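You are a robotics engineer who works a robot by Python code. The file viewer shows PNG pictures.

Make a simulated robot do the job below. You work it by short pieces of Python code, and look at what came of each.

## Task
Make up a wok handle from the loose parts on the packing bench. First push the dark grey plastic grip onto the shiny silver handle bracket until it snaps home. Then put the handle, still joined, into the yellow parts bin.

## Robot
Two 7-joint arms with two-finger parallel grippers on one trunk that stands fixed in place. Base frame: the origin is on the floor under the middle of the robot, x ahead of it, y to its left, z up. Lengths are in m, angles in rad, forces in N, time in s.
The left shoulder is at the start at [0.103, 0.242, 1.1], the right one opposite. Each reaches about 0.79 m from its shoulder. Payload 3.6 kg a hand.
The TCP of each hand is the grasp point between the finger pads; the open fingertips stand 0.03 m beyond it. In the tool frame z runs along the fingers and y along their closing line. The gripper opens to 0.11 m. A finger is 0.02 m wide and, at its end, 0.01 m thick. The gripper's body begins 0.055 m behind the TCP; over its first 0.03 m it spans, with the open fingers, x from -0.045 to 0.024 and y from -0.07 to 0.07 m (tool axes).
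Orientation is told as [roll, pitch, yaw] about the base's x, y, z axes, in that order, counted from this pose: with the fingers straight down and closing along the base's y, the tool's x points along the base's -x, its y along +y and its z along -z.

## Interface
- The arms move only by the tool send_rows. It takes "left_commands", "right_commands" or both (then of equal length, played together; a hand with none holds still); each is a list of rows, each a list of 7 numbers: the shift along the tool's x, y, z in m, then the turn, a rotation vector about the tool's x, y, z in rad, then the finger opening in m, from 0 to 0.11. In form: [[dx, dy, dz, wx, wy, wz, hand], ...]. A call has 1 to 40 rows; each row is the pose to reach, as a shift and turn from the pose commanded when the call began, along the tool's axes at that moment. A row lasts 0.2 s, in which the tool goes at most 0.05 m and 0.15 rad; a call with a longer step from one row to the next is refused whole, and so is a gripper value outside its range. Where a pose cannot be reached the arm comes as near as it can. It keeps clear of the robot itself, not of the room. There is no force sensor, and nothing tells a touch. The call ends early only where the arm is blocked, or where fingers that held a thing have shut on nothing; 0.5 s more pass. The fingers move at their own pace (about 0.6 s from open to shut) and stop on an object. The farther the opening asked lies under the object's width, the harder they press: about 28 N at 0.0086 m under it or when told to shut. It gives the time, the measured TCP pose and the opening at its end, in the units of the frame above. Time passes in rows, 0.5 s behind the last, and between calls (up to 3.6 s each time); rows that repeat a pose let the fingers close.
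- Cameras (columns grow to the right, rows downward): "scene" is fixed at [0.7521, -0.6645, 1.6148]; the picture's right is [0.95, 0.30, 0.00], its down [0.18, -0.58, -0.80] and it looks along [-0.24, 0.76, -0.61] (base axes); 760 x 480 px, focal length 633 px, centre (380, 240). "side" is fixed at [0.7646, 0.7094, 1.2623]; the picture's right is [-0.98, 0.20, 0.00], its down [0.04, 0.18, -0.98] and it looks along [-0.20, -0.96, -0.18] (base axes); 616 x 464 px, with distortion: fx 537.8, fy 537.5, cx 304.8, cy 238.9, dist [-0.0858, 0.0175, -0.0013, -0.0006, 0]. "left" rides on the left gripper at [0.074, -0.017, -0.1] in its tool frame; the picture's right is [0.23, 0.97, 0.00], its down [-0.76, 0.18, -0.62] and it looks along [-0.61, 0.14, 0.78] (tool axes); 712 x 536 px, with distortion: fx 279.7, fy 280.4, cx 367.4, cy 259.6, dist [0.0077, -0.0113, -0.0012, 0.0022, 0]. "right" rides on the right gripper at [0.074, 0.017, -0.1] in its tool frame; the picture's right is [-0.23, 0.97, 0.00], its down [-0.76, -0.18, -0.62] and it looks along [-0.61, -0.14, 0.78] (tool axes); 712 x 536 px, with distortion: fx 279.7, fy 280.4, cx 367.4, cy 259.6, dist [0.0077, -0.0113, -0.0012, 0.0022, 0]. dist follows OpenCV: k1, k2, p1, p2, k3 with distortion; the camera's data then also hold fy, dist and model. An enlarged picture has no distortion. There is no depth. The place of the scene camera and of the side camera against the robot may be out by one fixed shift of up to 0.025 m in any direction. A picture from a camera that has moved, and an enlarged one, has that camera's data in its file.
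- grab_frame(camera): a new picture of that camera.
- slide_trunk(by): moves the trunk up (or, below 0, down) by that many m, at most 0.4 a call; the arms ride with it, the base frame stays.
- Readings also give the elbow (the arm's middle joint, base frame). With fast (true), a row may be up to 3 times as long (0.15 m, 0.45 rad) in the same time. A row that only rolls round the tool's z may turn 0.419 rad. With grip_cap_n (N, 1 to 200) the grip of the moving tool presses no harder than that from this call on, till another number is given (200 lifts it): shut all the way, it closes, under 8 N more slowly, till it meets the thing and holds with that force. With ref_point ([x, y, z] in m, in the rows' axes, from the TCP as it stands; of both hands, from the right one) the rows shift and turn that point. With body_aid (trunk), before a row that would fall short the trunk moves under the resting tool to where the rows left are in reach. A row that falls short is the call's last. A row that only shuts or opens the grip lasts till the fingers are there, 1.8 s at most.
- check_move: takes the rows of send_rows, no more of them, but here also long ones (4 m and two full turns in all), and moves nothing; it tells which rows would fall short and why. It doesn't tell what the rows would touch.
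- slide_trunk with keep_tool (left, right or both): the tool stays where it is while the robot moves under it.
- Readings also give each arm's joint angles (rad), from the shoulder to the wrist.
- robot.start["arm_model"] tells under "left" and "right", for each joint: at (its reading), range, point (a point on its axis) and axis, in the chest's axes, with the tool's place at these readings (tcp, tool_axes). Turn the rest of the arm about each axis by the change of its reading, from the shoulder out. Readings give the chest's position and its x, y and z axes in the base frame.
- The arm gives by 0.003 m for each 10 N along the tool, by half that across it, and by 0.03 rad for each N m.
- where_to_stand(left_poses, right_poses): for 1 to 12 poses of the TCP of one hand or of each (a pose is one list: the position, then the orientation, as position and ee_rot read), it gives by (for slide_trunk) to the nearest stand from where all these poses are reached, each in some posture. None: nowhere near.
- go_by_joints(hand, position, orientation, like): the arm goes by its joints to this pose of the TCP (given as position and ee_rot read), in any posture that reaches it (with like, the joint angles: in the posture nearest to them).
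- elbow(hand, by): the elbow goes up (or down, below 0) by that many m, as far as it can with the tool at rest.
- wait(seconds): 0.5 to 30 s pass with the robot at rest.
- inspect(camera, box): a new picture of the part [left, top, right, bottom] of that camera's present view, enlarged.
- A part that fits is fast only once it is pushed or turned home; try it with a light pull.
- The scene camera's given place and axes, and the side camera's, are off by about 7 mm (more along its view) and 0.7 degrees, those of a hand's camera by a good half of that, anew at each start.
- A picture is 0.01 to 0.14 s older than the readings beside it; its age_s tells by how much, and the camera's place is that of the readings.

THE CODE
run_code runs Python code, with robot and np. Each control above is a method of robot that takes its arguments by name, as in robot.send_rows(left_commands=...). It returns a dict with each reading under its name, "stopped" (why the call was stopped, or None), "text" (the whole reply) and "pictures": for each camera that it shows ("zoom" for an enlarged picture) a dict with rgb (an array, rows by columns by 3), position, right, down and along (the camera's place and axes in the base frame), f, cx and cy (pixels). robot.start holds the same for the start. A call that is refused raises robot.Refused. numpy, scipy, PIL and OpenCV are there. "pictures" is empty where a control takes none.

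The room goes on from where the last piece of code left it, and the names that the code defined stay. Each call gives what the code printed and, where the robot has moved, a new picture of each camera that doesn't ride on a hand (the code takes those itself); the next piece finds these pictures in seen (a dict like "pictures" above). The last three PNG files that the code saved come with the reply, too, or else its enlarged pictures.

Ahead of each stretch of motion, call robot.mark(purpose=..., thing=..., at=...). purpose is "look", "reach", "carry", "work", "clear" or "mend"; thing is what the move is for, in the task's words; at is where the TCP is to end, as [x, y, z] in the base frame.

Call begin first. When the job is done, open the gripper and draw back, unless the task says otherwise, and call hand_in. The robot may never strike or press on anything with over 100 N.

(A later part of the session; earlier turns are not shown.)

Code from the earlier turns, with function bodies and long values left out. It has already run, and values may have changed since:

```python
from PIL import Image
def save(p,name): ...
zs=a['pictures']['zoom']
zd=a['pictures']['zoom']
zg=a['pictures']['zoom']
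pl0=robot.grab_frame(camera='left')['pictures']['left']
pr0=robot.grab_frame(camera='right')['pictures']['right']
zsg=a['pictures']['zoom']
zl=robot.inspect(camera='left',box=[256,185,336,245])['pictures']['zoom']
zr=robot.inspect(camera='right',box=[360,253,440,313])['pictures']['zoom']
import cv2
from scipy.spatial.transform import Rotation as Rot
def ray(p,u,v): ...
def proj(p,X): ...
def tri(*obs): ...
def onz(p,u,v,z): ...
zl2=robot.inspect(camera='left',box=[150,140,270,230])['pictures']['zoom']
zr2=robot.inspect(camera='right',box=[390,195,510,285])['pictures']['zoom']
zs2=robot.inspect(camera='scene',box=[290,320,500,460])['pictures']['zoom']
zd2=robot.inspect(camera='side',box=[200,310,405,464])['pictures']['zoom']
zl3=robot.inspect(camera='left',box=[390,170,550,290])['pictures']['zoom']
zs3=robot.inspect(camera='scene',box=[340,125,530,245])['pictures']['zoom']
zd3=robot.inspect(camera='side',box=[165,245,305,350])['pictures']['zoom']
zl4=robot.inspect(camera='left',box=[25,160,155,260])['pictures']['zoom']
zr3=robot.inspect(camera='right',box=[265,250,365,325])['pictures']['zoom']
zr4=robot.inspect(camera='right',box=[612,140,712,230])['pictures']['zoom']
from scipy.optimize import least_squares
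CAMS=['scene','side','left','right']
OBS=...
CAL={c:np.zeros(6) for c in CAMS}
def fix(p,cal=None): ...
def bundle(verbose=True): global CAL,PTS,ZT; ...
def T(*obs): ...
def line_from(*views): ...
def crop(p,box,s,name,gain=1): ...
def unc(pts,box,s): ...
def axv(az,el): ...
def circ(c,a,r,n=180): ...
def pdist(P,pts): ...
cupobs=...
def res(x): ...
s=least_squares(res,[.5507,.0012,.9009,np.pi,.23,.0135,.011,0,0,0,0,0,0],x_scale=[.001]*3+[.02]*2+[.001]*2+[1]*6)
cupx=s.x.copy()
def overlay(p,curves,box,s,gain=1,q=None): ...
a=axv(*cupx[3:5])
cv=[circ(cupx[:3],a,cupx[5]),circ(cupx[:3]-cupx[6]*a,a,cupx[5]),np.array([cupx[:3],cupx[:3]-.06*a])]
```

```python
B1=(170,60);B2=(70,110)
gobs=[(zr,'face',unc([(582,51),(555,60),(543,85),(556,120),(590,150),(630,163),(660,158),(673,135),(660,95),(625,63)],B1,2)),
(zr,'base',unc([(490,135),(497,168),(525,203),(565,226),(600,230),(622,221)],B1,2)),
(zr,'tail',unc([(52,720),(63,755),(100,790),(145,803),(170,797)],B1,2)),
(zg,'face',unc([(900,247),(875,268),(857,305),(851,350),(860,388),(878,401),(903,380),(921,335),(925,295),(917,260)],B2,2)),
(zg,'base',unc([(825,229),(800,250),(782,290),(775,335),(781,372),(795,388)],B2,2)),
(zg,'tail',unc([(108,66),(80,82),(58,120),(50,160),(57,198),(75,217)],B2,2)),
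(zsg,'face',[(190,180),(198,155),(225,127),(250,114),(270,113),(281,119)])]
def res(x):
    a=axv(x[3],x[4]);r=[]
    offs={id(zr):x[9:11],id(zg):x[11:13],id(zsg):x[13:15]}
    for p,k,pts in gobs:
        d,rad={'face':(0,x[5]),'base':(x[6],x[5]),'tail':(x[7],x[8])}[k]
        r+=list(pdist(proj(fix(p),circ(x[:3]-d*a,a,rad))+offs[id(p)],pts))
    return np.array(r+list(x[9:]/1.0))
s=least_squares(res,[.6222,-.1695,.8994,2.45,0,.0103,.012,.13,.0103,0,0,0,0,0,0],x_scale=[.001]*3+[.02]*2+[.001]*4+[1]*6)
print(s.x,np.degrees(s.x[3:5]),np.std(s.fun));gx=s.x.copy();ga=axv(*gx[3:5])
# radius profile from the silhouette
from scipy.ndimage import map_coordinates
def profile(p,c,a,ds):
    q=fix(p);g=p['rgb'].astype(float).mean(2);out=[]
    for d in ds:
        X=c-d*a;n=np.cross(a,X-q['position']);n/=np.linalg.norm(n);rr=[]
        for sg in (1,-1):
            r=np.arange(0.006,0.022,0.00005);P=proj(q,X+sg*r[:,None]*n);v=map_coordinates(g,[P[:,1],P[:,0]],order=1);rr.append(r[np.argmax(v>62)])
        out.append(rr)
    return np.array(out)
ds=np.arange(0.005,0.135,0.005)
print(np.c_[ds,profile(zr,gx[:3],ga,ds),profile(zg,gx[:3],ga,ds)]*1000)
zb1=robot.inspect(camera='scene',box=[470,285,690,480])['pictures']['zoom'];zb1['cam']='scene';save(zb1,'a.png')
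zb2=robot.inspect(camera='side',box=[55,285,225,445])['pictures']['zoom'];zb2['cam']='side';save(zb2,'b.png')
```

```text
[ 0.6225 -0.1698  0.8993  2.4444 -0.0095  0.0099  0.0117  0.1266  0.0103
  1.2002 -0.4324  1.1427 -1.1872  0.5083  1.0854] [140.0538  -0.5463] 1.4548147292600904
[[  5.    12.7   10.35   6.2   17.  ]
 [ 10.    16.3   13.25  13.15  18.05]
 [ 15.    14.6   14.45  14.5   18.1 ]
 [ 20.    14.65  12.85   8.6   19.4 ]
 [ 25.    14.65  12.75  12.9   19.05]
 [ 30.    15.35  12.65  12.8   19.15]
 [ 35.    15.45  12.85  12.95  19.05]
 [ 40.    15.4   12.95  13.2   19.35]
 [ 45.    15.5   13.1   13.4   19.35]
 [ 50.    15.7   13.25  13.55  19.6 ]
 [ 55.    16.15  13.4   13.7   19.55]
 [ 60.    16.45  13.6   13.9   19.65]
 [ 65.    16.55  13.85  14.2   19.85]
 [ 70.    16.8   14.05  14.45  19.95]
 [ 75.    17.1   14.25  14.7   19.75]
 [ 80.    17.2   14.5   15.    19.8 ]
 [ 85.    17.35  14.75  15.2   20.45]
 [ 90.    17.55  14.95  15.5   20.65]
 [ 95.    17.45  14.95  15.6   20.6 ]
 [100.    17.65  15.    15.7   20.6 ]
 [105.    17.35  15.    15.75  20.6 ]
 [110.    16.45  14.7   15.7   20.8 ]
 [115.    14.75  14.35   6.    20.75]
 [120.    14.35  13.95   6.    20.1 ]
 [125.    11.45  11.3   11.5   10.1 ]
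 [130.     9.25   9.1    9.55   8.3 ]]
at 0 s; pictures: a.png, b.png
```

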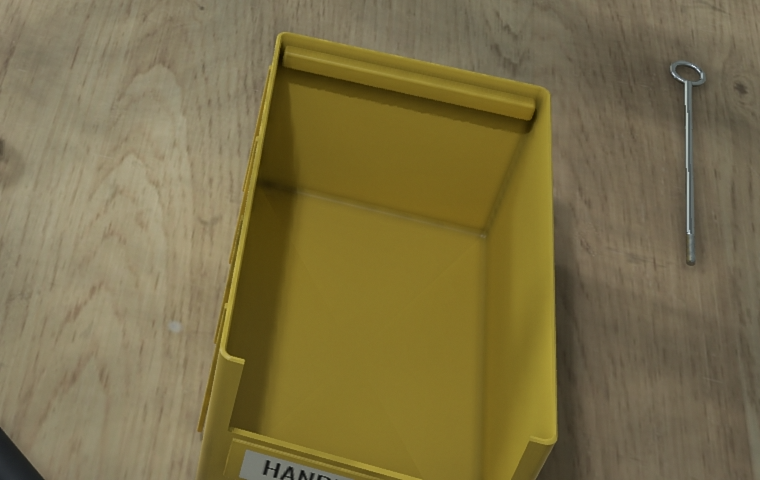

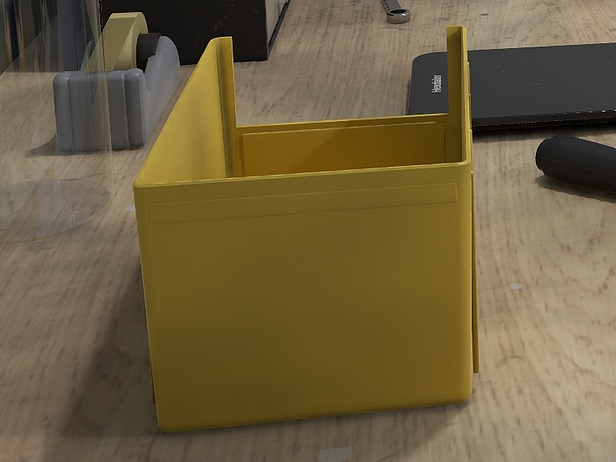

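```python
print('bin back near',T((zb1,280,33),(zb2,470,165)))
print('bin back far',T((zb1,549,88),(zb2,134,186)))
print('bin front near',T((zb1,244,361),(zb2,447,26)))
print('bin front far',T((zb1,529,440),(zb2,232,37)))
print('front low lip near',T((zb1,232,430),(zb2,449,114)))
print('floor back far',onz(fix(zb1),485,236,ZT+.003),'floor back near',onz(fix(zb1),258,184,ZT+.003))
AM=robot.start['arm_model']
R0=np.diag([-1.,1,-1])
def Rof(rpy): return Rot.from_euler('xyz',rpy).as_matrix()@R0
def rpy(R): return Rot.from_matrix(R@R0.T).as_euler('xyz')
def rodr(a,t):
    K=np.array([[0,-a[2],a[1]],[a[2],0,-a[0]],[-a[1],a[0],0]]);return np.eye(3)+np.sin(t)*K+(1-np.cos(t))*K@K
ARM={h:{k:np.array(v,float) for k,v in AM[h].items()} for h in AM}
for h in ARM: ARM[h]['axis']/=np.linalg.norm(ARM[h]['axis'],axis=1)[:,None]
def fk(h,q,chest):
    m=ARM[h];R=chest[1].copy();t=chest[0].copy();ax=[];pt=[]
    for i in range(7):
        a=m['axis'][i];p=m['point'][i];ax.append(R@a);pt.append(R@p+t)
        Ri=rodr(a,q[i]-m['at'][i]);t=t+R@(p-Ri@p);R=R@Ri
    P=R@m['tcp']+t;ax=np.array(ax);pt=np.array(pt)
    J=np.vstack([np.cross(ax,P-pt).T,ax.T])
    return P,R@m['tool_axes'].T,J,pt
def chest_of(s): return (np.array(s['chest position']),np.array(s['chest axes']).T)
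S=robot.start;ch0=chest_of(S)
for h in ('left','right'):
    P,R,J,pt=fk(h,S[h+'_joint angles'],ch0);print(P,rpy(R));print(pt)
for yaw in (0,45,90,180):
    print('L',yaw,robot.where_to_stand(left_poses=[[.578,.001,.91,0,0,np.radians(yaw)]])['text'])
for yaw in (-40,140):
    print('R',yaw,robot.where_to_stand(right_poses=[[.67,-.21,.91,0,0,np.radians(yaw)]])['text'])
print(robot.where_to_stand(right_poses=[[.83,-.13,.92,0,0,-1.57]])['text'])
```

```text
bin back near (array([0.7687, 0.0365, 1.0085]), [0.0011, 0.0011])
bin back far (array([0.9155, 0.0365, 1.0102]), [0.0005, 0.0005])
bin front near (array([ 0.7799, -0.1945,  1.0102]), [0.0005, 0.0005])
bin front far (array([ 0.9052, -0.1961,  1.0101]), [0.0001, 0.0001])
front low lip near (array([ 0.7813, -0.1929,  0.9542]), [0.0013, 0.0013])
floor back far [0.9103 0.0323 0.8887] floor back near [0.7761 0.0308 0.8887]
[0.336  0.0943 1.3103] [-0.0001  0.0001  0.0027]
[[0.1033 0.174  1.1004]
 [0.1033 0.2421 1.1004]
 [0.1447 0.2776 1.1764]
 [0.2477 0.3334 1.3631]
 [0.2842 0.2664 1.4224]
 [0.336  0.0944 1.5004]
 [0.336  0.0944 1.4454]]
[ 0.2887 -0.1939  1.2767] [-0.0002  0.0017  0.0006]
[[ 0.1033 -0.1733  1.1004]
 [ 0.1033 -0.2413  1.1004]
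 [ 0.1381 -0.3051  1.1593]
 [ 0.2274 -0.4328  1.3152]
 [ 0.2557 -0.3657  1.3789]
 [ 0.289  -0.1939  1.4667]
 [ 0.289  -0.194   1.4117]]
L 0 by: -0.2
L 45 by: -0.2
L 90 by: -0.2
L 180 by: -0.2
R -40 by: -0.2
R 140 by: -0.2
by: None
at 0 s; pictures: scene, side
```

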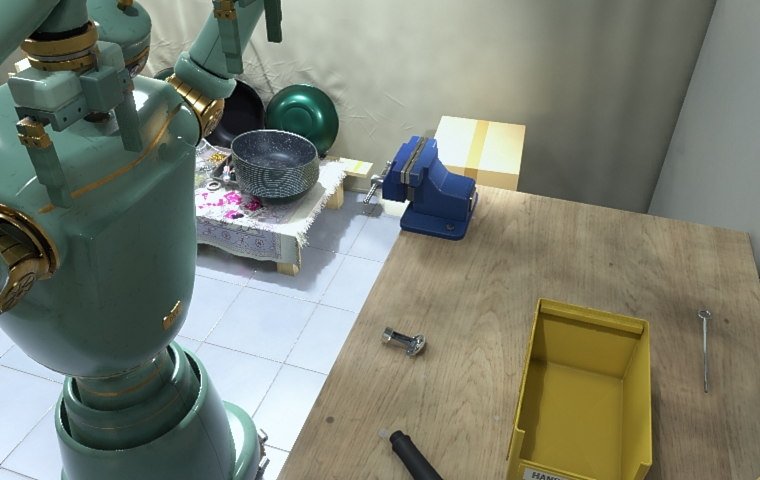

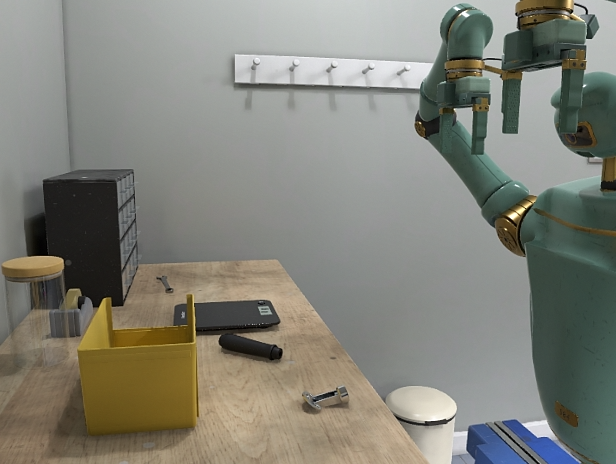

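```python
CMD={h:(np.array(S[h+'_position']),Rof(S[h+'_ee_rot'])) for h in ('left','right')}
def row(h,P,R,g,base=None):
    P0,R0_=base or CMD[h]
    return [float(v) for v in list(R0_.T@(np.array(P)-P0))+list(Rot.from_matrix(R0_.T@R).as_rotvec())+[g]]
r=robot.check_move(left_commands=[row('left',[.578,.001,.91],Rof([0,0,0]),.05)]);print(r['text'],r.keys())
r=robot.check_move(right_commands=[row('right',[.67,-.21,.91],Rof([0,0,-.7]),.05)]);print(r['text'])
r=robot.where_to_stand(left_poses=[[.578,.001,.91,0,0,0]]);print(r)
for x in (.35,.45,.5,.55,.6,.65,.7,.75,.8,.85):
    print(x,[robot.where_to_stand(right_poses=[[x,-.13,.92,0,p,0]])['text'] for p in (0,-.3,-.6)])
```

```text
every row is in reach dict_keys(['stopped', 'text', 'every row is in reach', 'pictures'])
every row is in reach
{'stopped': None, 'text': 'by: -0.2', 'by': -0.2, 'pictures': {}}
0.35 ['by: 0.0', 'by: 0.1', 'by: 0.1']
0.45 ['by: 0.0', 'by: 0.0', 'by: 0.0']
0.5 ['by: 0.0', 'by: 0.0', 'by: 0.0']
0.55 ['by: 0.0', 'by: 0.0', 'by: 0.0']
0.6 ['by: -0.1', 'by: 0.0', 'by: 0.0']
0.65 ['by: -0.2', 'by: -0.1', 'by: 0.0']
0.7 ['by: -0.2', 'by: -0.2', 'by: -0.1']
0.75 ['by: None', 'by: -0.2', 'by: -0.2']
0.8 ['by: None', 'by: None', 'by: -0.2']
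0.85 ['by: None', 'by: None', 'by: None']
at 0 s; pictures: scene, side
```

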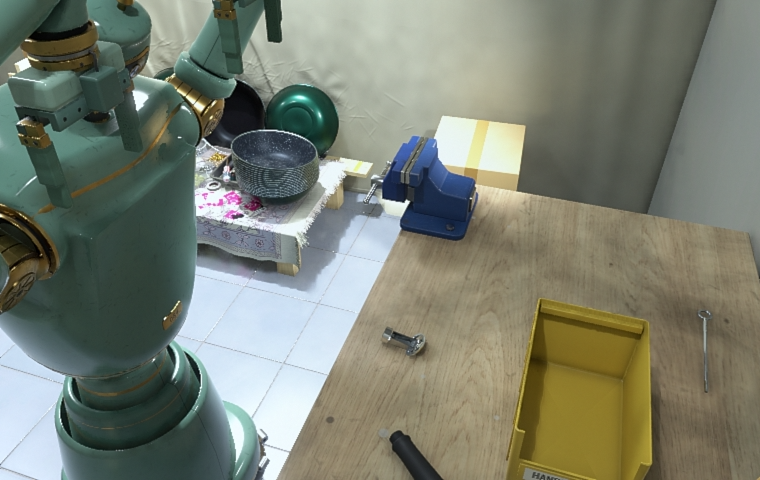

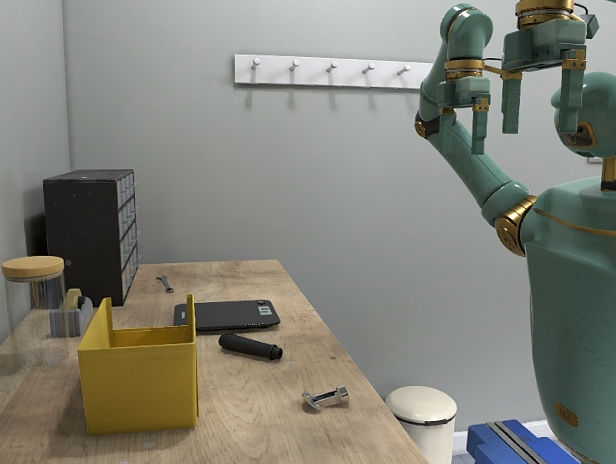

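```python
import time
t0=time.time()
def wts(x,z,pitch):
    R=Rof([0,pitch,0]);P=np.array([x,-.2413,z])+0.19*R[:,2]
    b=robot.where_to_stand(right_poses=[list(map(float,P))+[0,pitch,0]])['by'];return -9 if b is None else b
for z in (1.1,1.0,.9,.8,.7):
    out=[]
    for lev in (-.05,-.15,-.25):
        lo,hi=.36,1.0
        for i in range(7):
            m=(lo+hi)/2
            if wts(m,z,-1.0)>lev: lo=m
            else: hi=m
        out.append(round(lo,3))
    print(z,out,round(time.time()-t0,1))
```

```text
1.1 [0.585, 0.62, 0.725] 2.8
1.0 [0.575, 0.63, 0.755] 5.8
0.9 [0.545, 0.62, 0.765] 8.6
0.8 [0.485, 0.59, 0.755] 11.4
0.7 [0.38, 0.53, 0.73] 14.1
at 0 s; pictures: scene, side
```

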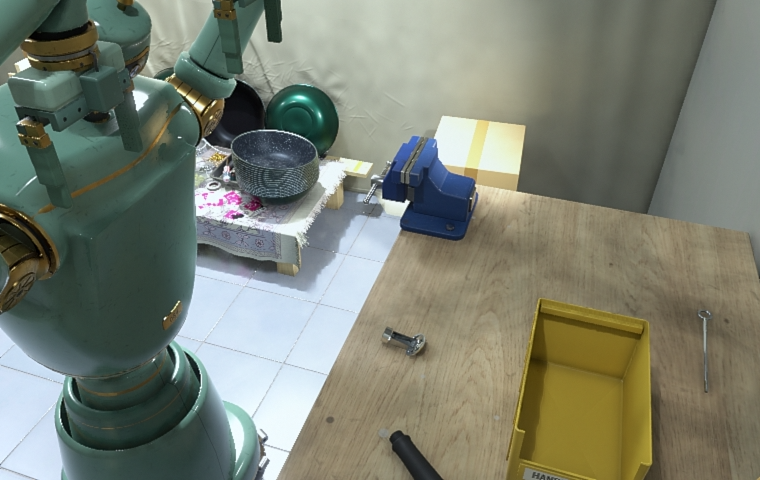

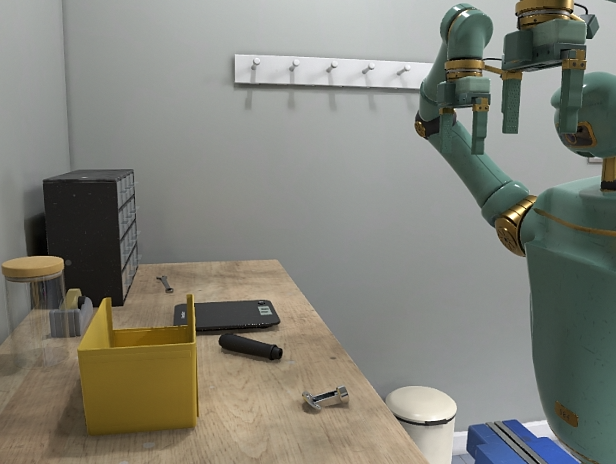

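```python
def toolcam(p,P,R):
    q=dict(p);q['position']=R.T@(p['position']-P)
    for k in('right','down','along'): q[k]=R.T@p[k]
    return q
ql=toolcam(pl0,*CMD['left']);qr=toolcam(pr0,*CMD['right'])
print(ql['position'],qr['position'])
def onpl(p,u,v,i,val):
    o,d=ray(p,u,v);return o+d*(val-o[i])/d[i]
for uv in [(103,283),(620,358),(15,373),(662,443)]: print(uv,onpl(ql,*uv,0,0.024))
for uv,y in [((248,172),-.055),((251,208),-.055),((474,221),.055),((461,252),.055)]: print('tip',uv,onpl(ql,*uv,1,y))
zh1=robot.inspect(camera='scene',box=[0,0,200,215])['pictures']['zoom'];zh1['cam']='scene';save(zh1,'a.png')
zh2=robot.inspect(camera='side',box=[410,0,616,165])['pictures']['zoom'];zh2['cam']='side';save(zh2,'b.png')
```

```text
[ 0.0737 -0.0158 -0.1003] [ 0.0755  0.0185 -0.102 ]
(103, 283) [ 0.024  -0.0591 -0.0595]
(620, 358) [ 0.024   0.0643 -0.0586]
(15, 373) [ 0.024  -0.0588 -0.0792]
(662, 443) [ 0.024   0.058  -0.0793]
tip (248, 172) [ 0.0185 -0.055   0.0155]
tip (251, 208) [-0.0002 -0.055   0.0178]
tip (474, 221) [0.0131 0.055  0.0259]
tip (461, 252) [-0.0047  0.055   0.0223]
at 0 s; pictures: a.png, b.png
```

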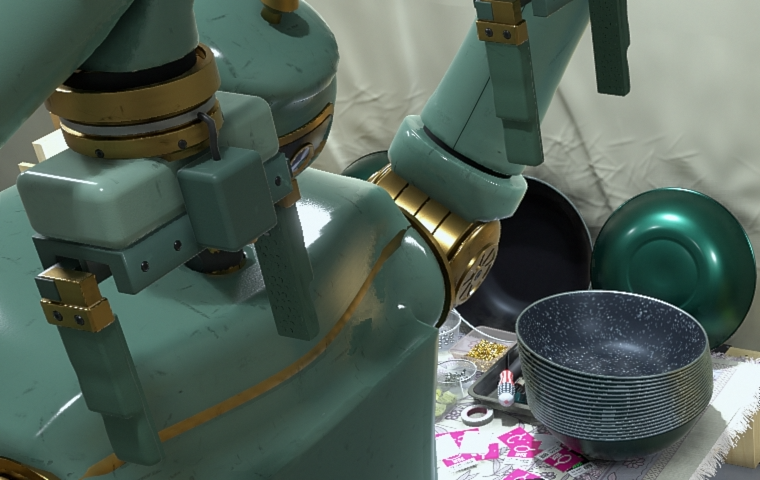

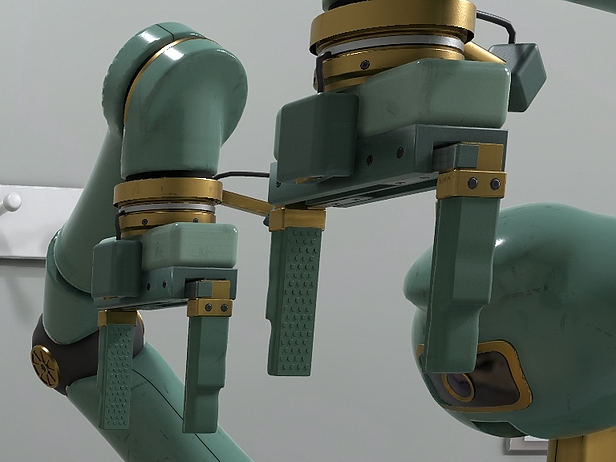

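```python
def insp(cam,box):
    p=robot.inspect(camera=cam,box=[float(b) for b in box])['pictures']['zoom'];p['cam']=cam;return p
zf1=insp('right',[215,210,295,280]);zf2=insp('right',[450,155,530,225])
zf3=insp('side',[430,95,530,170]);zf4=insp('side',[495,80,595,155])
zf5=insp('scene',[35,125,165,215]);zf6=insp('scene',[190,10,310,85])
Image.fromarray(np.vstack([zf1['rgb'],zf2['rgb']])).save('a.png')
Image.fromarray(np.vstack([zf3['rgb'],zf4['rgb']])).save('b.png')
Image.fromarray(np.clip(np.vstack([zf5['rgb'],zf6['rgb']])*1.4,0,255).astype(np.uint8)).save('c.png')
print([z['rgb'].shape for z in (zf1,zf3,zf5)])
```

```text
[(539, 712, 3), (462, 616, 3), (480, 760, 3)]
at 0 s; pictures: a.png, b.png, c.png
```

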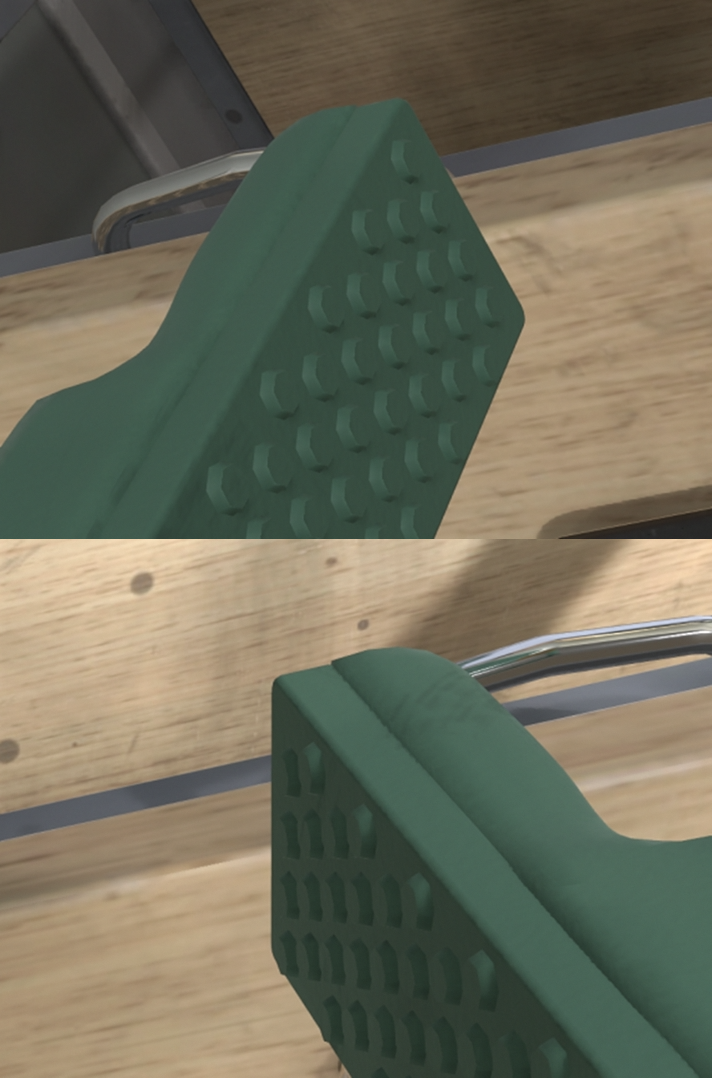

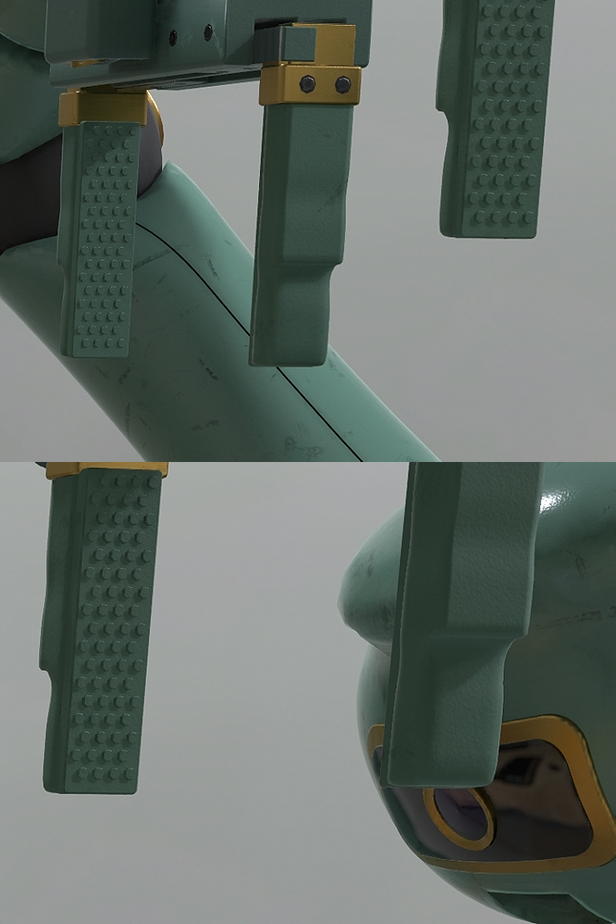

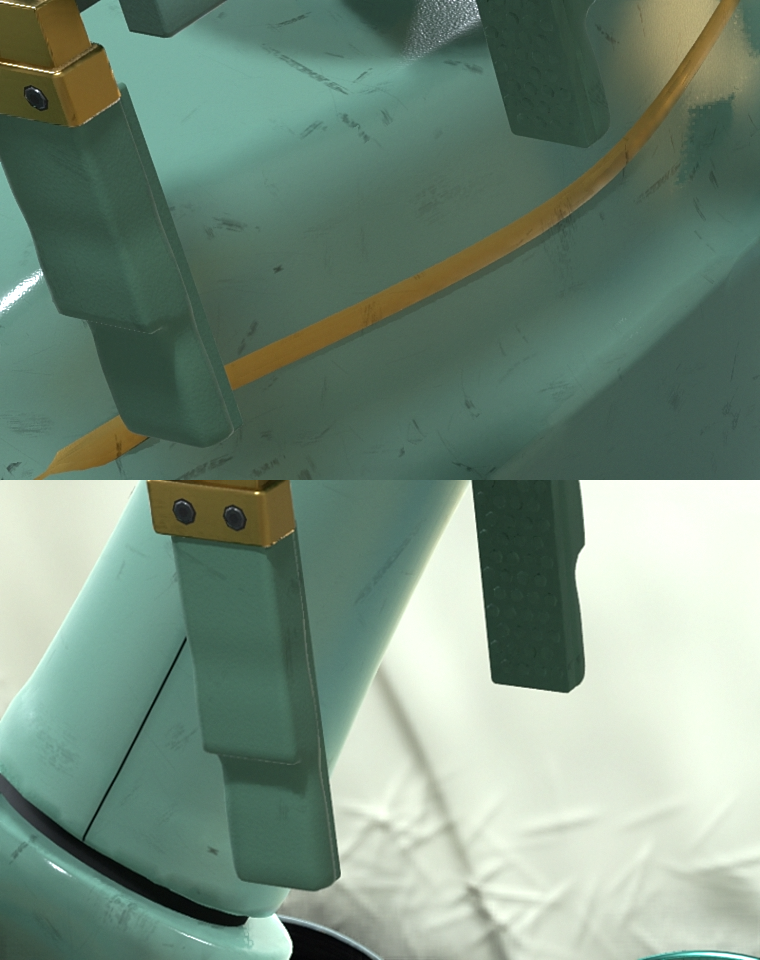

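```python
def orth(M): U,_,Vt=np.linalg.svd(M);return U@Vt
MNT={'left':(np.array([.074,-.017,-.1]),orth(np.array([[.227,.9739,0],[-.7627,.179,-.6215],[-.6056,.1396,.7834]]).T)),
     'right':(np.array([.074,.017,-.1]),orth(np.array([[-.227,.9739,0],[-.7627,-.179,-.6215],[-.6056,-.1396,.7834]]).T))}
def tool_from(p):
    t,M=MNT[p['cam']];R=orth(np.stack([p['right'],p['down'],p['along']],1))@M.T;return p['position']-R@t,R
TL0=tool_from(pl0);TR0=tool_from(pr0);print(TL0[0],rpy(TL0[1]),TR0[0],rpy(TR0[1]))
TIPS=[(TR0,1,-1,[(zf1,405,98),(zf3,128,358)]),(TR0,-1,-1,[(zf1,526,319),(zf3,74,358),(zf5,243,431)]),
(TR0,1,1,[(zf2,272,138),(zf5,512,135)]),(TR0,-1,1,[(zf2,271,419),(zf3,248,366),(zf5,588,148)]),
(TL0,1,-1,[(zl2,593,198),(zf4,136,333)]),(TL0,-1,-1,[(zl2,600,416),(zf4,63,332),(zf6,341,398)]),
(TL0,1,1,[(zl3,382,229),(zf6,492,203)]),(TL0,-1,1,[(zl3,311,361),(zf4,383,325),(zf6,568,213)])]
def bundle(verbose=True):
    global CAL,PTS,ZT,FG
    names=list(OBS)
    x0=np.concatenate([np.concatenate([CAL[c] for c in CAMS]),[0,0,0,0.885,.01,.0555,.03]]+[tri(*[(fix(p),u,v) for p,u,v in OBS[n]])[0] for n in names])
    def res(x):
        cal={c:x[6*i:6*i+6] for i,c in enumerate(CAMS)};sh=x[24:27];zt=x[27];r=[];cache={}
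        def add(X,obs,k=1):
            for p,u,v in obs:
                if id(p) not in cache: cache[id(p)]=fix(p,cal)
                r.extend((proj(cache[id(p)],X)[0]-[u,v])/max(1.0,p['f']/1800)/k)
        for (P,R),sx,sy,obs in TIPS: add(P+R@(x[28:31]*[sx,sy,1]),obs,1.5)
        for i,n in enumerate(names):
            X=x[31+3*i:34+3*i];add(X,OBS[n])
            if n.startswith('t_'): r.append((X[2]-zt)/0.0002)
        r+=list((x[28:31]-[.01,.0555,.03])/[.001,.0007,.003])
        for c,p in (('scene',zs),('side',zd)):
            M=np.stack([p['right'],p['down'],p['along']],1)
            r+=list((cal[c][:3]-M.T@sh)/np.array([.005,.005,.008]))+list(cal[c][3:]/0.008)
        r+=list(sh/0.012)
        for c in ('left','right'): r+=list(cal[c][:3]/0.0035)+list(cal[c][3:]/0.005)
        return np.array(r)
    s=least_squares(res,x0,x_scale=0.001);x=s.x
    CAL={c:x[6*i:6*i+6] for i,c in enumerate(CAMS)};ZT=x[27];FG=x[28:31]
    PTS={n:x[31+3*i:34+3*i] for i,n in enumerate(names)}
    sd=np.sqrt(np.diag(np.linalg.inv(s.jac.T@s.jac)))
    print('cost',s.cost,len(s.fun),'max',np.abs(s.fun).max(),np.abs(s.fun).argmax(),'zt',ZT,sd[27],'shift',x[24:27],'finger',FG,sd[28:31])
    for i,c in enumerate(CAMS): print(c,CAL[c],sd[6*i:6*i+6])
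    if verbose:
        for i,n in enumerate(names): print(n,PTS[n],sd[31+3*i:34+3*i])
bundle()
```

```text
[0.3366 0.0944 1.3109] [-0.0007  0.0001  0.0024] [ 0.2894 -0.194   1.2769] [ 0.0013 -0.0006  0.0024]
cost 18.419642502278563 171 max 1.9008161793504772 170 zt 0.8833996652893508 0.0022238395566116743 shift [0.0077 0.001  0.0056] finger [0.0098 0.0561 0.0282] [0.0001 0.0003 0.0019]
scene [ 0.0069 -0.0032 -0.0039 -0.0082 -0.0022 -0.0115] [0.0019 0.0023 0.002  0.0019 0.0022 0.0017]
side [-0.0093 -0.0063 -0.0065  0.0038  0.0081 -0.0073] [0.0018 0.0024 0.0019 0.0014 0.0016 0.0022]
left [ 0.0014  0.0015  0.0057 -0.0035 -0.0007  0.    ] [0.0002 0.0012 0.0015 0.0021 0.0012 0.0009]
right [ 0.0008  0.0027  0.0014  0.0022 -0.0083  0.0095] [0.0002 0.0012 0.0015 0.0022 0.0012 0.0008]
t_spot1 [ 0.6087 -0.1631  0.8835] [0.0011 0.0006 0.0022]
t_spot2 [ 0.6344 -0.051   0.8834] [0.0011 0.0006 0.0022]
t_dark [ 0.5315 -0.1662  0.8834] [0.0009 0.0006 0.0022]
t_spot3 [ 0.7511 -0.0898  0.8834] [0.0013 0.0009 0.0022]
t_spot4 [ 0.6016 -0.3222  0.8834] [0.0011 0.0008 0.0022]
spig [ 0.6276 -0.1715  0.8971] [0.0011 0.0006 0.0023]
hA [ 0.6071 -0.0147  0.8909] [0.0011 0.0005 0.0023]
hB [0.615  0.0004 0.8967] [0.0011 0.0005 0.0023]
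hC [0.6067 0.0152 0.8916] [0.0011 0.0005 0.0023]
v1 [0.5063 0.2998 0.8964] [0.0011 0.001  0.0024]
v2 [0.5242 0.3014 0.8966] [0.0011 0.001  0.0024]
v3 [0.4261 0.295  0.9299] [0.001  0.001  0.0025]
v4 [0.4259 0.4478 0.928 ] [0.0011 0.0017 0.0027]
d1 [ 0.6102 -0.439   0.902 ] [0.0011 0.0011 0.0023]
d2 [ 0.6102 -0.3792  0.9016] [0.0011 0.0009 0.0023]
d3 [ 0.6342 -0.3792  0.9018] [0.0011 0.0009 0.0023]
d4 [ 0.634  -0.4391  0.9019] [0.0012 0.0011 0.0024]
at 0 s; pictures: none, as the robot has not moved
```

```python
import inspect as _i
FZ_SD=.0004
def bundle(verbose=True):
    global CAL,PTS,ZT,FG,LAST
    names=list(OBS)
    x0=np.concatenate([np.concatenate([CAL[c] for c in CAMS]),[0,0,0,0.882,.01,.056,.03]]+[tri(*[(fix(p),u,v) for p,u,v in OBS[n]])[0] for n in names])
    def res(x):
        cal={c:x[6*i:6*i+6] for i,c in enumerate(CAMS)};sh=x[24:27];zt=x[27];r=[];cache={}
        def add(X,obs,k=1):
            for p,u,v in obs:
                if id(p) not in cache: cache[id(p)]=fix(p,cal)
                r.extend((proj(cache[id(p)],X)[0]-[u,v])/max(1.0,p['f']/1800)/k/p.get('k',1))
        for (P,R),sx,sy,obs in TIPS: add(P+R@(x[28:31]*[sx,sy,1]),obs,1.5)
        for i,n in enumerate(names):
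            X=x[31+3*i:34+3*i];add(X,OBS[n])
            if n.startswith('t_'): r.append((X[2]-zt)/0.0002)
        r+=list((x[28:31]-[.01,.0555,.03])/[.001,.0007,FZ_SD])
        for c,p in (('scene',zs),('side',zd)):
            M=np.stack([p['right'],p['down'],p['along']],1)
            r+=list((cal[c][:3]-M.T@sh)/np.array([.005,.005,.008]))+list(cal[c][3:]/0.008)
        r+=list(sh/0.012)
        for c in ('left','right'): r+=list(cal[c][:3]/0.0035)+list(cal[c][3:]/0.005)
        return np.array(r)
    s=least_squares(res,x0,x_scale=0.001);x=s.x;LAST=s
    CAL={c:x[6*i:6*i+6] for i,c in enumerate(CAMS)};ZT=x[27];FG=x[28:31]
    PTS={n:x[31+3*i:34+3*i] for i,n in enumerate(names)}
    sd=np.sqrt(np.diag(np.linalg.inv(s.jac.T@s.jac)))
    print('cost',s.cost,len(s.fun),'max',np.abs(s.fun).max(),np.abs(s.fun).argmax(),'zt',ZT,sd[27],'shift',x[24:27],'finger',FG,sd[28:31])
    for i,c in enumerate(CAMS): print(c,CAL[c],sd[6*i:6*i+6])
    if verbose:
        for i,n in enumerate(names): print(n,PTS[n],sd[31+3*i:34+3*i])
bundle(False)
def fitcirc(obs,x0,shape,pri=None,offsd=1.0):
    # obs: (pic,key,pts); shape(x,key)->(d,r); x=[c(3),az,el,extra...]
    pics=[];[pics.append(p) for p,_,_ in obs if not any(p is q for q in pics)]
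    F={id(p):fix(p) for p in pics};n=len(x0)
    def res(x):
        a=axv(x[3],x[4]);r=[];offs={id(p):x[n+2*i:n+2*i+2] for i,p in enumerate(pics)}
        for p,k,pts in obs:
            d,rad=shape(x,k);r+=list(pdist(proj(F[id(p)],circ(x[:3]-d*a,a,rad))+offs[id(p)],pts))
        return np.array(r+list(x[n:]/offsd)+(list(pri(x)) if pri else []))
    s=least_squares(res,list(x0)+[0]*(2*len(pics)),x_scale=[.001]*3+[.02]*2+[.001]*(n-5)+[1]*(2*len(pics)))
    print(np.round(s.x,5).tolist(),np.degrees(s.x[3:5]),'rms',np.std(s.fun).round(2));return s.x[:n]
cupx=fitcirc(cupobs,[.556,0,.897,np.pi,.27,.0128,.0106],lambda x,k:(k*x[6],x[5]))
gx=fitcirc(gobs,[.6276,-.1715,.895,2.44,0,.01,.0117,.127,.0103],lambda x,k:{'face':(0,x[5]),'base':(x[6],x[5]),'tail':(x[7],x[8])}[k])
ca=axv(*cupx[3:5]);ga=axv(*gx[3:5])
for uv in unc([(195,512),(85,543),(40,620),(470,565),(535,578),(612,650)],(240,110),3): print('plate near edge',onz(fix(zl),*uv,ZT+.002))
for uv in unc([(485,578),(493,612),(455,658),(305,478),(880,287),(928,482)],(120,130),3): print('side',onpl(fix(zd),*uv,1,0.009),onpl(fix(zd),*uv,1,0.02))
print('neck ends',T((zl,316,339),(zs,440,293),(zd,206,248)))
```

```text
cost 18.83334138482684 171 max 1.9846011339510177 161 zt 0.8816873359816951 0.0011838183010915266 shift [0.0077 0.001  0.004 ] finger [0.0098 0.0562 0.0299] [0.0001 0.0003 0.0004]
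scene [ 0.0069 -0.0018 -0.0028 -0.0082 -0.0022 -0.0114] [0.0019 0.0017 0.0016 0.0019 0.0022 0.0017]
side [-0.0092 -0.0046 -0.0062  0.0038  0.0081 -0.0073] [0.0018 0.0015 0.0019 0.0014 0.0016 0.0022]
left [ 0.0014  0.0005  0.0069 -0.0034 -0.0006  0.    ] [0.0002 0.0004 0.0007 0.0021 0.0012 0.0009]
right [ 0.0008  0.0017  0.0026  0.0023 -0.0084  0.0095] [0.0002 0.0004 0.0007 0.0022 0.0012 0.0008]
[0.55652, 0.00027, 0.89773, 3.14826, 0.27464, 0.01284, 0.01058, 0.78981, -1.11648, 0.68067, 0.36248, -0.24173, -0.84587] [180.3821  15.7357] rms 0.92
[0.62776, -0.17171, 0.89545, 2.441, -0.00568, 0.00993, 0.01176, 0.12736, 0.01039, 0.9299, -0.37261, 0.76879, -0.77926, 0.48411, 0.81174] [139.859   -0.3254] rms 1.37
plate near edge [ 0.5964 -0.0128  0.8837]
plate near edge [ 0.6013 -0.0213  0.8837]
plate near edge [ 0.6094 -0.0244  0.8837]
plate near edge [0.5963 0.0089 0.8837]
plate near edge [0.5963 0.0141 0.8837]
plate near edge [0.6015 0.0208 0.8837]
side [0.596  0.009  0.8829] [0.5988 0.02   0.8889]
side [0.5955 0.009  0.8805] [0.5983 0.02   0.8865]
side [0.598  0.009  0.8775] [0.6007 0.02   0.8836]
side [0.6081 0.009  0.8911] [0.6107 0.02   0.897 ]
side [0.5699 0.009  0.9007] [0.5731 0.02   0.9064]
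side [0.5663 0.009  0.8867] [0.5696 0.02   0.8926]
neck ends (array([ 0.6076, -0.0081,  0.8908]), [0.0001, 0.0004, 0.0004])
at 0 s; pictures: none, as the robot has not moved
```

```python
CMD={'left':TL0,'right':TR0}
def frame(x,z):
    x=np.array(x,float);x/=np.linalg.norm(x);z=np.array(z,float);z=z-x*(x@z);z/=np.linalg.norm(z);return np.stack([x,np.cross(z,x),z],1)
def slerp(Ra,Rb,t): return Ra@Rot.from_rotvec(t*Rot.from_matrix(Ra.T@Rb).as_rotvec()).as_matrix()
def iksim(h,q,poses,chest,n=25):
    q=np.array(q,float);lo,hi=ARM[h]['range'].T;P0,Rr,_,_=fk(h,q,chest);out=[]
    for P1,R1 in poses:
        worst=0;minj6=9
        for t in np.linspace(0,1,n+1)[1:]:
            Pt=P0+(np.array(P1)-P0)*t;Rt=slerp(Rr,R1,t)
            for it in range(12):
                P,R,J,pt=fk(h,q,chest);e=np.r_[Pt-P,.3*Rot.from_matrix(Rt@R.T).as_rotvec()];J=J.copy();J[3:]*=.3
                if np.linalg.norm(e)<1e-4:break
                for k in range(3):
                    dq=J.T@np.linalg.solve(J@J.T+1e-4*np.eye(6),e);bad=((q+dq<lo)|(q+dq>hi))
                    if not bad.any():break
                    J[:,bad]=0
                q=np.clip(q+dq,lo,hi)
            worst=max(worst,np.linalg.norm(e));minj6=min(minj6,abs(q[5]))
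        out.append((q.copy(),pt[3].copy(),round(worst,4),round(minj6,2)));P0,Rr=np.array(P1),R1
    return out
RgL=frame(ca,[0,0,-1]);PgL=cupx[:3]-0.0255*ca-0.0255*RgL[:,2]
print('left grasp',PgL,rpy(RgL),'tip corners',PgL+RgL@[.01,0,.03],PgL+RgL@[-.01,0,.03])
RgR=frame([ga[0],ga[1],0],[0,0,-1]);PgR=gx[:3]-0.055*ga+[0,0,.021]
print('right grasp',PgR,rpy(RgR))
for ang in (0,20,45):
    u=np.array([np.sin(np.radians(ang)),np.cos(np.radians(ang)),0]);f=np.array([u[1],-u[0],0]);A=np.array([.61,-.05,1.02])
    RaL=frame(-u,f);PaL=A-RaL@[.0255,0,.0255];RaR=frame(u,[0,0,-1]);PaR=A-RaR@[.07,0,.021]
    for h,poses in (('left',[(PgL-.08*RgL[:,2],RgL),(PgL,RgL),(PgL+[0,0,.05],RgL),(PaL,RaL)]),('right',[(PgR+[0,0,.08],RgR),(PgR,RgR),(PgR+[0,0,.05],RgR),(PaR,RaR)])):
        print(ang,h,robot.check_move(**{h+'_commands':[row(h,P,R,.05) for P,R in poses]})['text'])
        for o in iksim(h,S[h+'_joint angles'],poses,ch0): print('   ',np.round(o[0],2),o[1:])
```

```text
left grasp [0.588  0.0005 0.9154] [-0.      0.2746  0.0067] tip corners [0.5702 0.0004 0.8892] [0.5895 0.0005 0.8838]
right grasp [ 0.6698 -0.2072  0.9168] [ 0.      0.     -0.7006]
0 left left hand would fall short: row 1, 2, 3, 4 (row 1: joint 7 at its end (1 is at the shoulder); short by 0.074 m and 0.052 rad; another posture of the arm reaches the last pose; with body_aid the robot looks for a place from which the rows are in reach)
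    [ 2.3  -0.21 -2.53  0.85 -0.85  1.72 -3.  ] (array([0.38  , 0.1621, 1.2237]), np.float64(0.0982), np.float64(1.72))
    [ 1.96 -0.11 -2.    0.73 -1.57  1.93 -3.  ] (array([0.4089, 0.1824, 1.1356]), np.float64(0.0425), np.float64(1.67))
    [ 2.   -0.06 -1.82  0.76 -1.77  2.08 -3.  ] (array([0.4017, 0.1855, 1.1775]), np.float64(0.0209), np.float64(1.93))
    [ 2.58 -0.03 -2.32  1.95 -2.83  1.45  0.37] (array([0.3397, 0.2105, 1.3036]), np.float64(0.0905), np.float64(1.05))
0 right every row is in reach
    [ 1.99  0.33 -1.67  0.82 -2.11  2.05 -2.65] (array([ 0.4031, -0.3152,  1.1546]), np.float64(0.0), np.float64(2.05))
    [ 1.84  0.36 -1.63  0.88 -2.12  1.89 -2.53] (array([ 0.4053, -0.3249,  1.1091]), np.float64(0.0), np.float64(1.89))
    [ 1.93  0.35 -1.65  0.86 -2.11  1.99 -2.59] (array([ 0.4042, -0.3208,  1.1375]), np.float64(0.0), np.float64(1.9))
    [ 2.03  0.32 -1.51  1.14 -2.22  2.22 -1.51] (array([ 0.4011, -0.3108,  1.1692]), np.float64(0.0), np.float64(2.0))
20 left left hand would fall short: row 1, 2, 3, 4 (row 1: joint 7 at its end (1 is at the shoulder); short by 0.074 m and 0.052 rad; another posture of the arm reaches the last pose; with body_aid the robot looks for a place from which the rows are in reach)
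    [ 2.3  -0.21 -2.53  0.85 -0.85  1.72 -3.  ] (array([0.38  , 0.1621, 1.2237]), np.float64(0.0982), np.float64(1.72))
    [ 1.96 -0.11 -2.    0.73 -1.57  1.93 -3.  ] (array([0.4089, 0.1824, 1.1356]), np.float64(0.0425), np.float64(1.67))
    [ 2.   -0.06 -1.82  0.76 -1.77  2.08 -3.  ] (array([0.4017, 0.1855, 1.1775]), np.float64(0.0209), np.float64(1.93))
    [ 0.49 -0.19 -0.28  1.88 -2.75  0.59 -2.28] (array([0.2078, 0.1766, 0.8123]), np.float64(0.2529), np.float64(0.59))
20 right every row is in reach
    [ 1.99  0.33 -1.67  0.82 -2.11  2.05 -2.65] (array([ 0.4031, -0.3152,  1.1546]), np.float64(0.0), np.float64(2.05))
    [ 1.84  0.36 -1.63  0.88 -2.12  1.89 -2.53] (array([ 0.4053, -0.3249,  1.1091]), np.float64(0.0), np.float64(1.89))
    [ 1.93  0.35 -1.65  0.86 -2.11  1.99 -2.59] (array([ 0.4042, -0.3208,  1.1375]), np.float64(0.0), np.float64(1.9))
    [ 1.99  0.36 -1.44  1.28 -2.27  2.27 -1.1 ] (array([ 0.3991, -0.3255,  1.1608]), np.float64(0.0001), np.float64(2.0))
45 left left hand would fall short: row 1, 2, 3 (row 1: joint 7 at its end (1 is at the shoulder); short by 0.074 m and 0.052 rad; another posture of the arm reaches the last pose; with body_aid the robot looks for a place from which the rows are in reach)
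    [ 2.3  -0.21 -2.53  0.85 -0.85  1.72 -3.  ] (array([0.38  , 0.1621, 1.2237]), np.float64(0.0982), np.float64(1.72))
    [ 1.96 -0.11 -2.    0.73 -1.57  1.93 -3.  ] (array([0.4089, 0.1824, 1.1356]), np.float64(0.0425), np.float64(1.67))
    [ 2.   -0.06 -1.82  0.76 -1.77  2.08 -3.  ] (array([0.4017, 0.1855, 1.1775]), np.float64(0.0209), np.float64(1.93))
    [ 0.93  0.31 -0.73  1.89 -2.86  0.69 -1.47] (array([0.315 , 0.318 , 0.8822]), np.float64(0.0011), np.float64(0.59))
45 right every row is in reach
    [ 1.99  0.33 -1.67  0.82 -2.11  2.05 -2.65] (array([ 0.4031, -0.3152,  1.1546]), np.float64(0.0), np.float64(2.05))
    [ 1.84  0.36 -1.63  0.88 -2.12  1.89 -2.53] (array([ 0.4053, -0.3249,  1.1091]), np.float64(0.0), np.float64(1.89))
    [ 1.93  0.35 -1.65  0.86 -2.11  1.99 -2.59] (array([ 0.4042, -0.3208,  1.1375]), np.float64(0.0), np.float64(1.9))
    [ 1.95  0.37 -1.36  1.4  -2.35  2.35 -0.59] (array([ 0.4009, -0.3268,  1.1491]), np.float64(0.0001), np.float64(2.0))
at 0 s; pictures: scene, side
```

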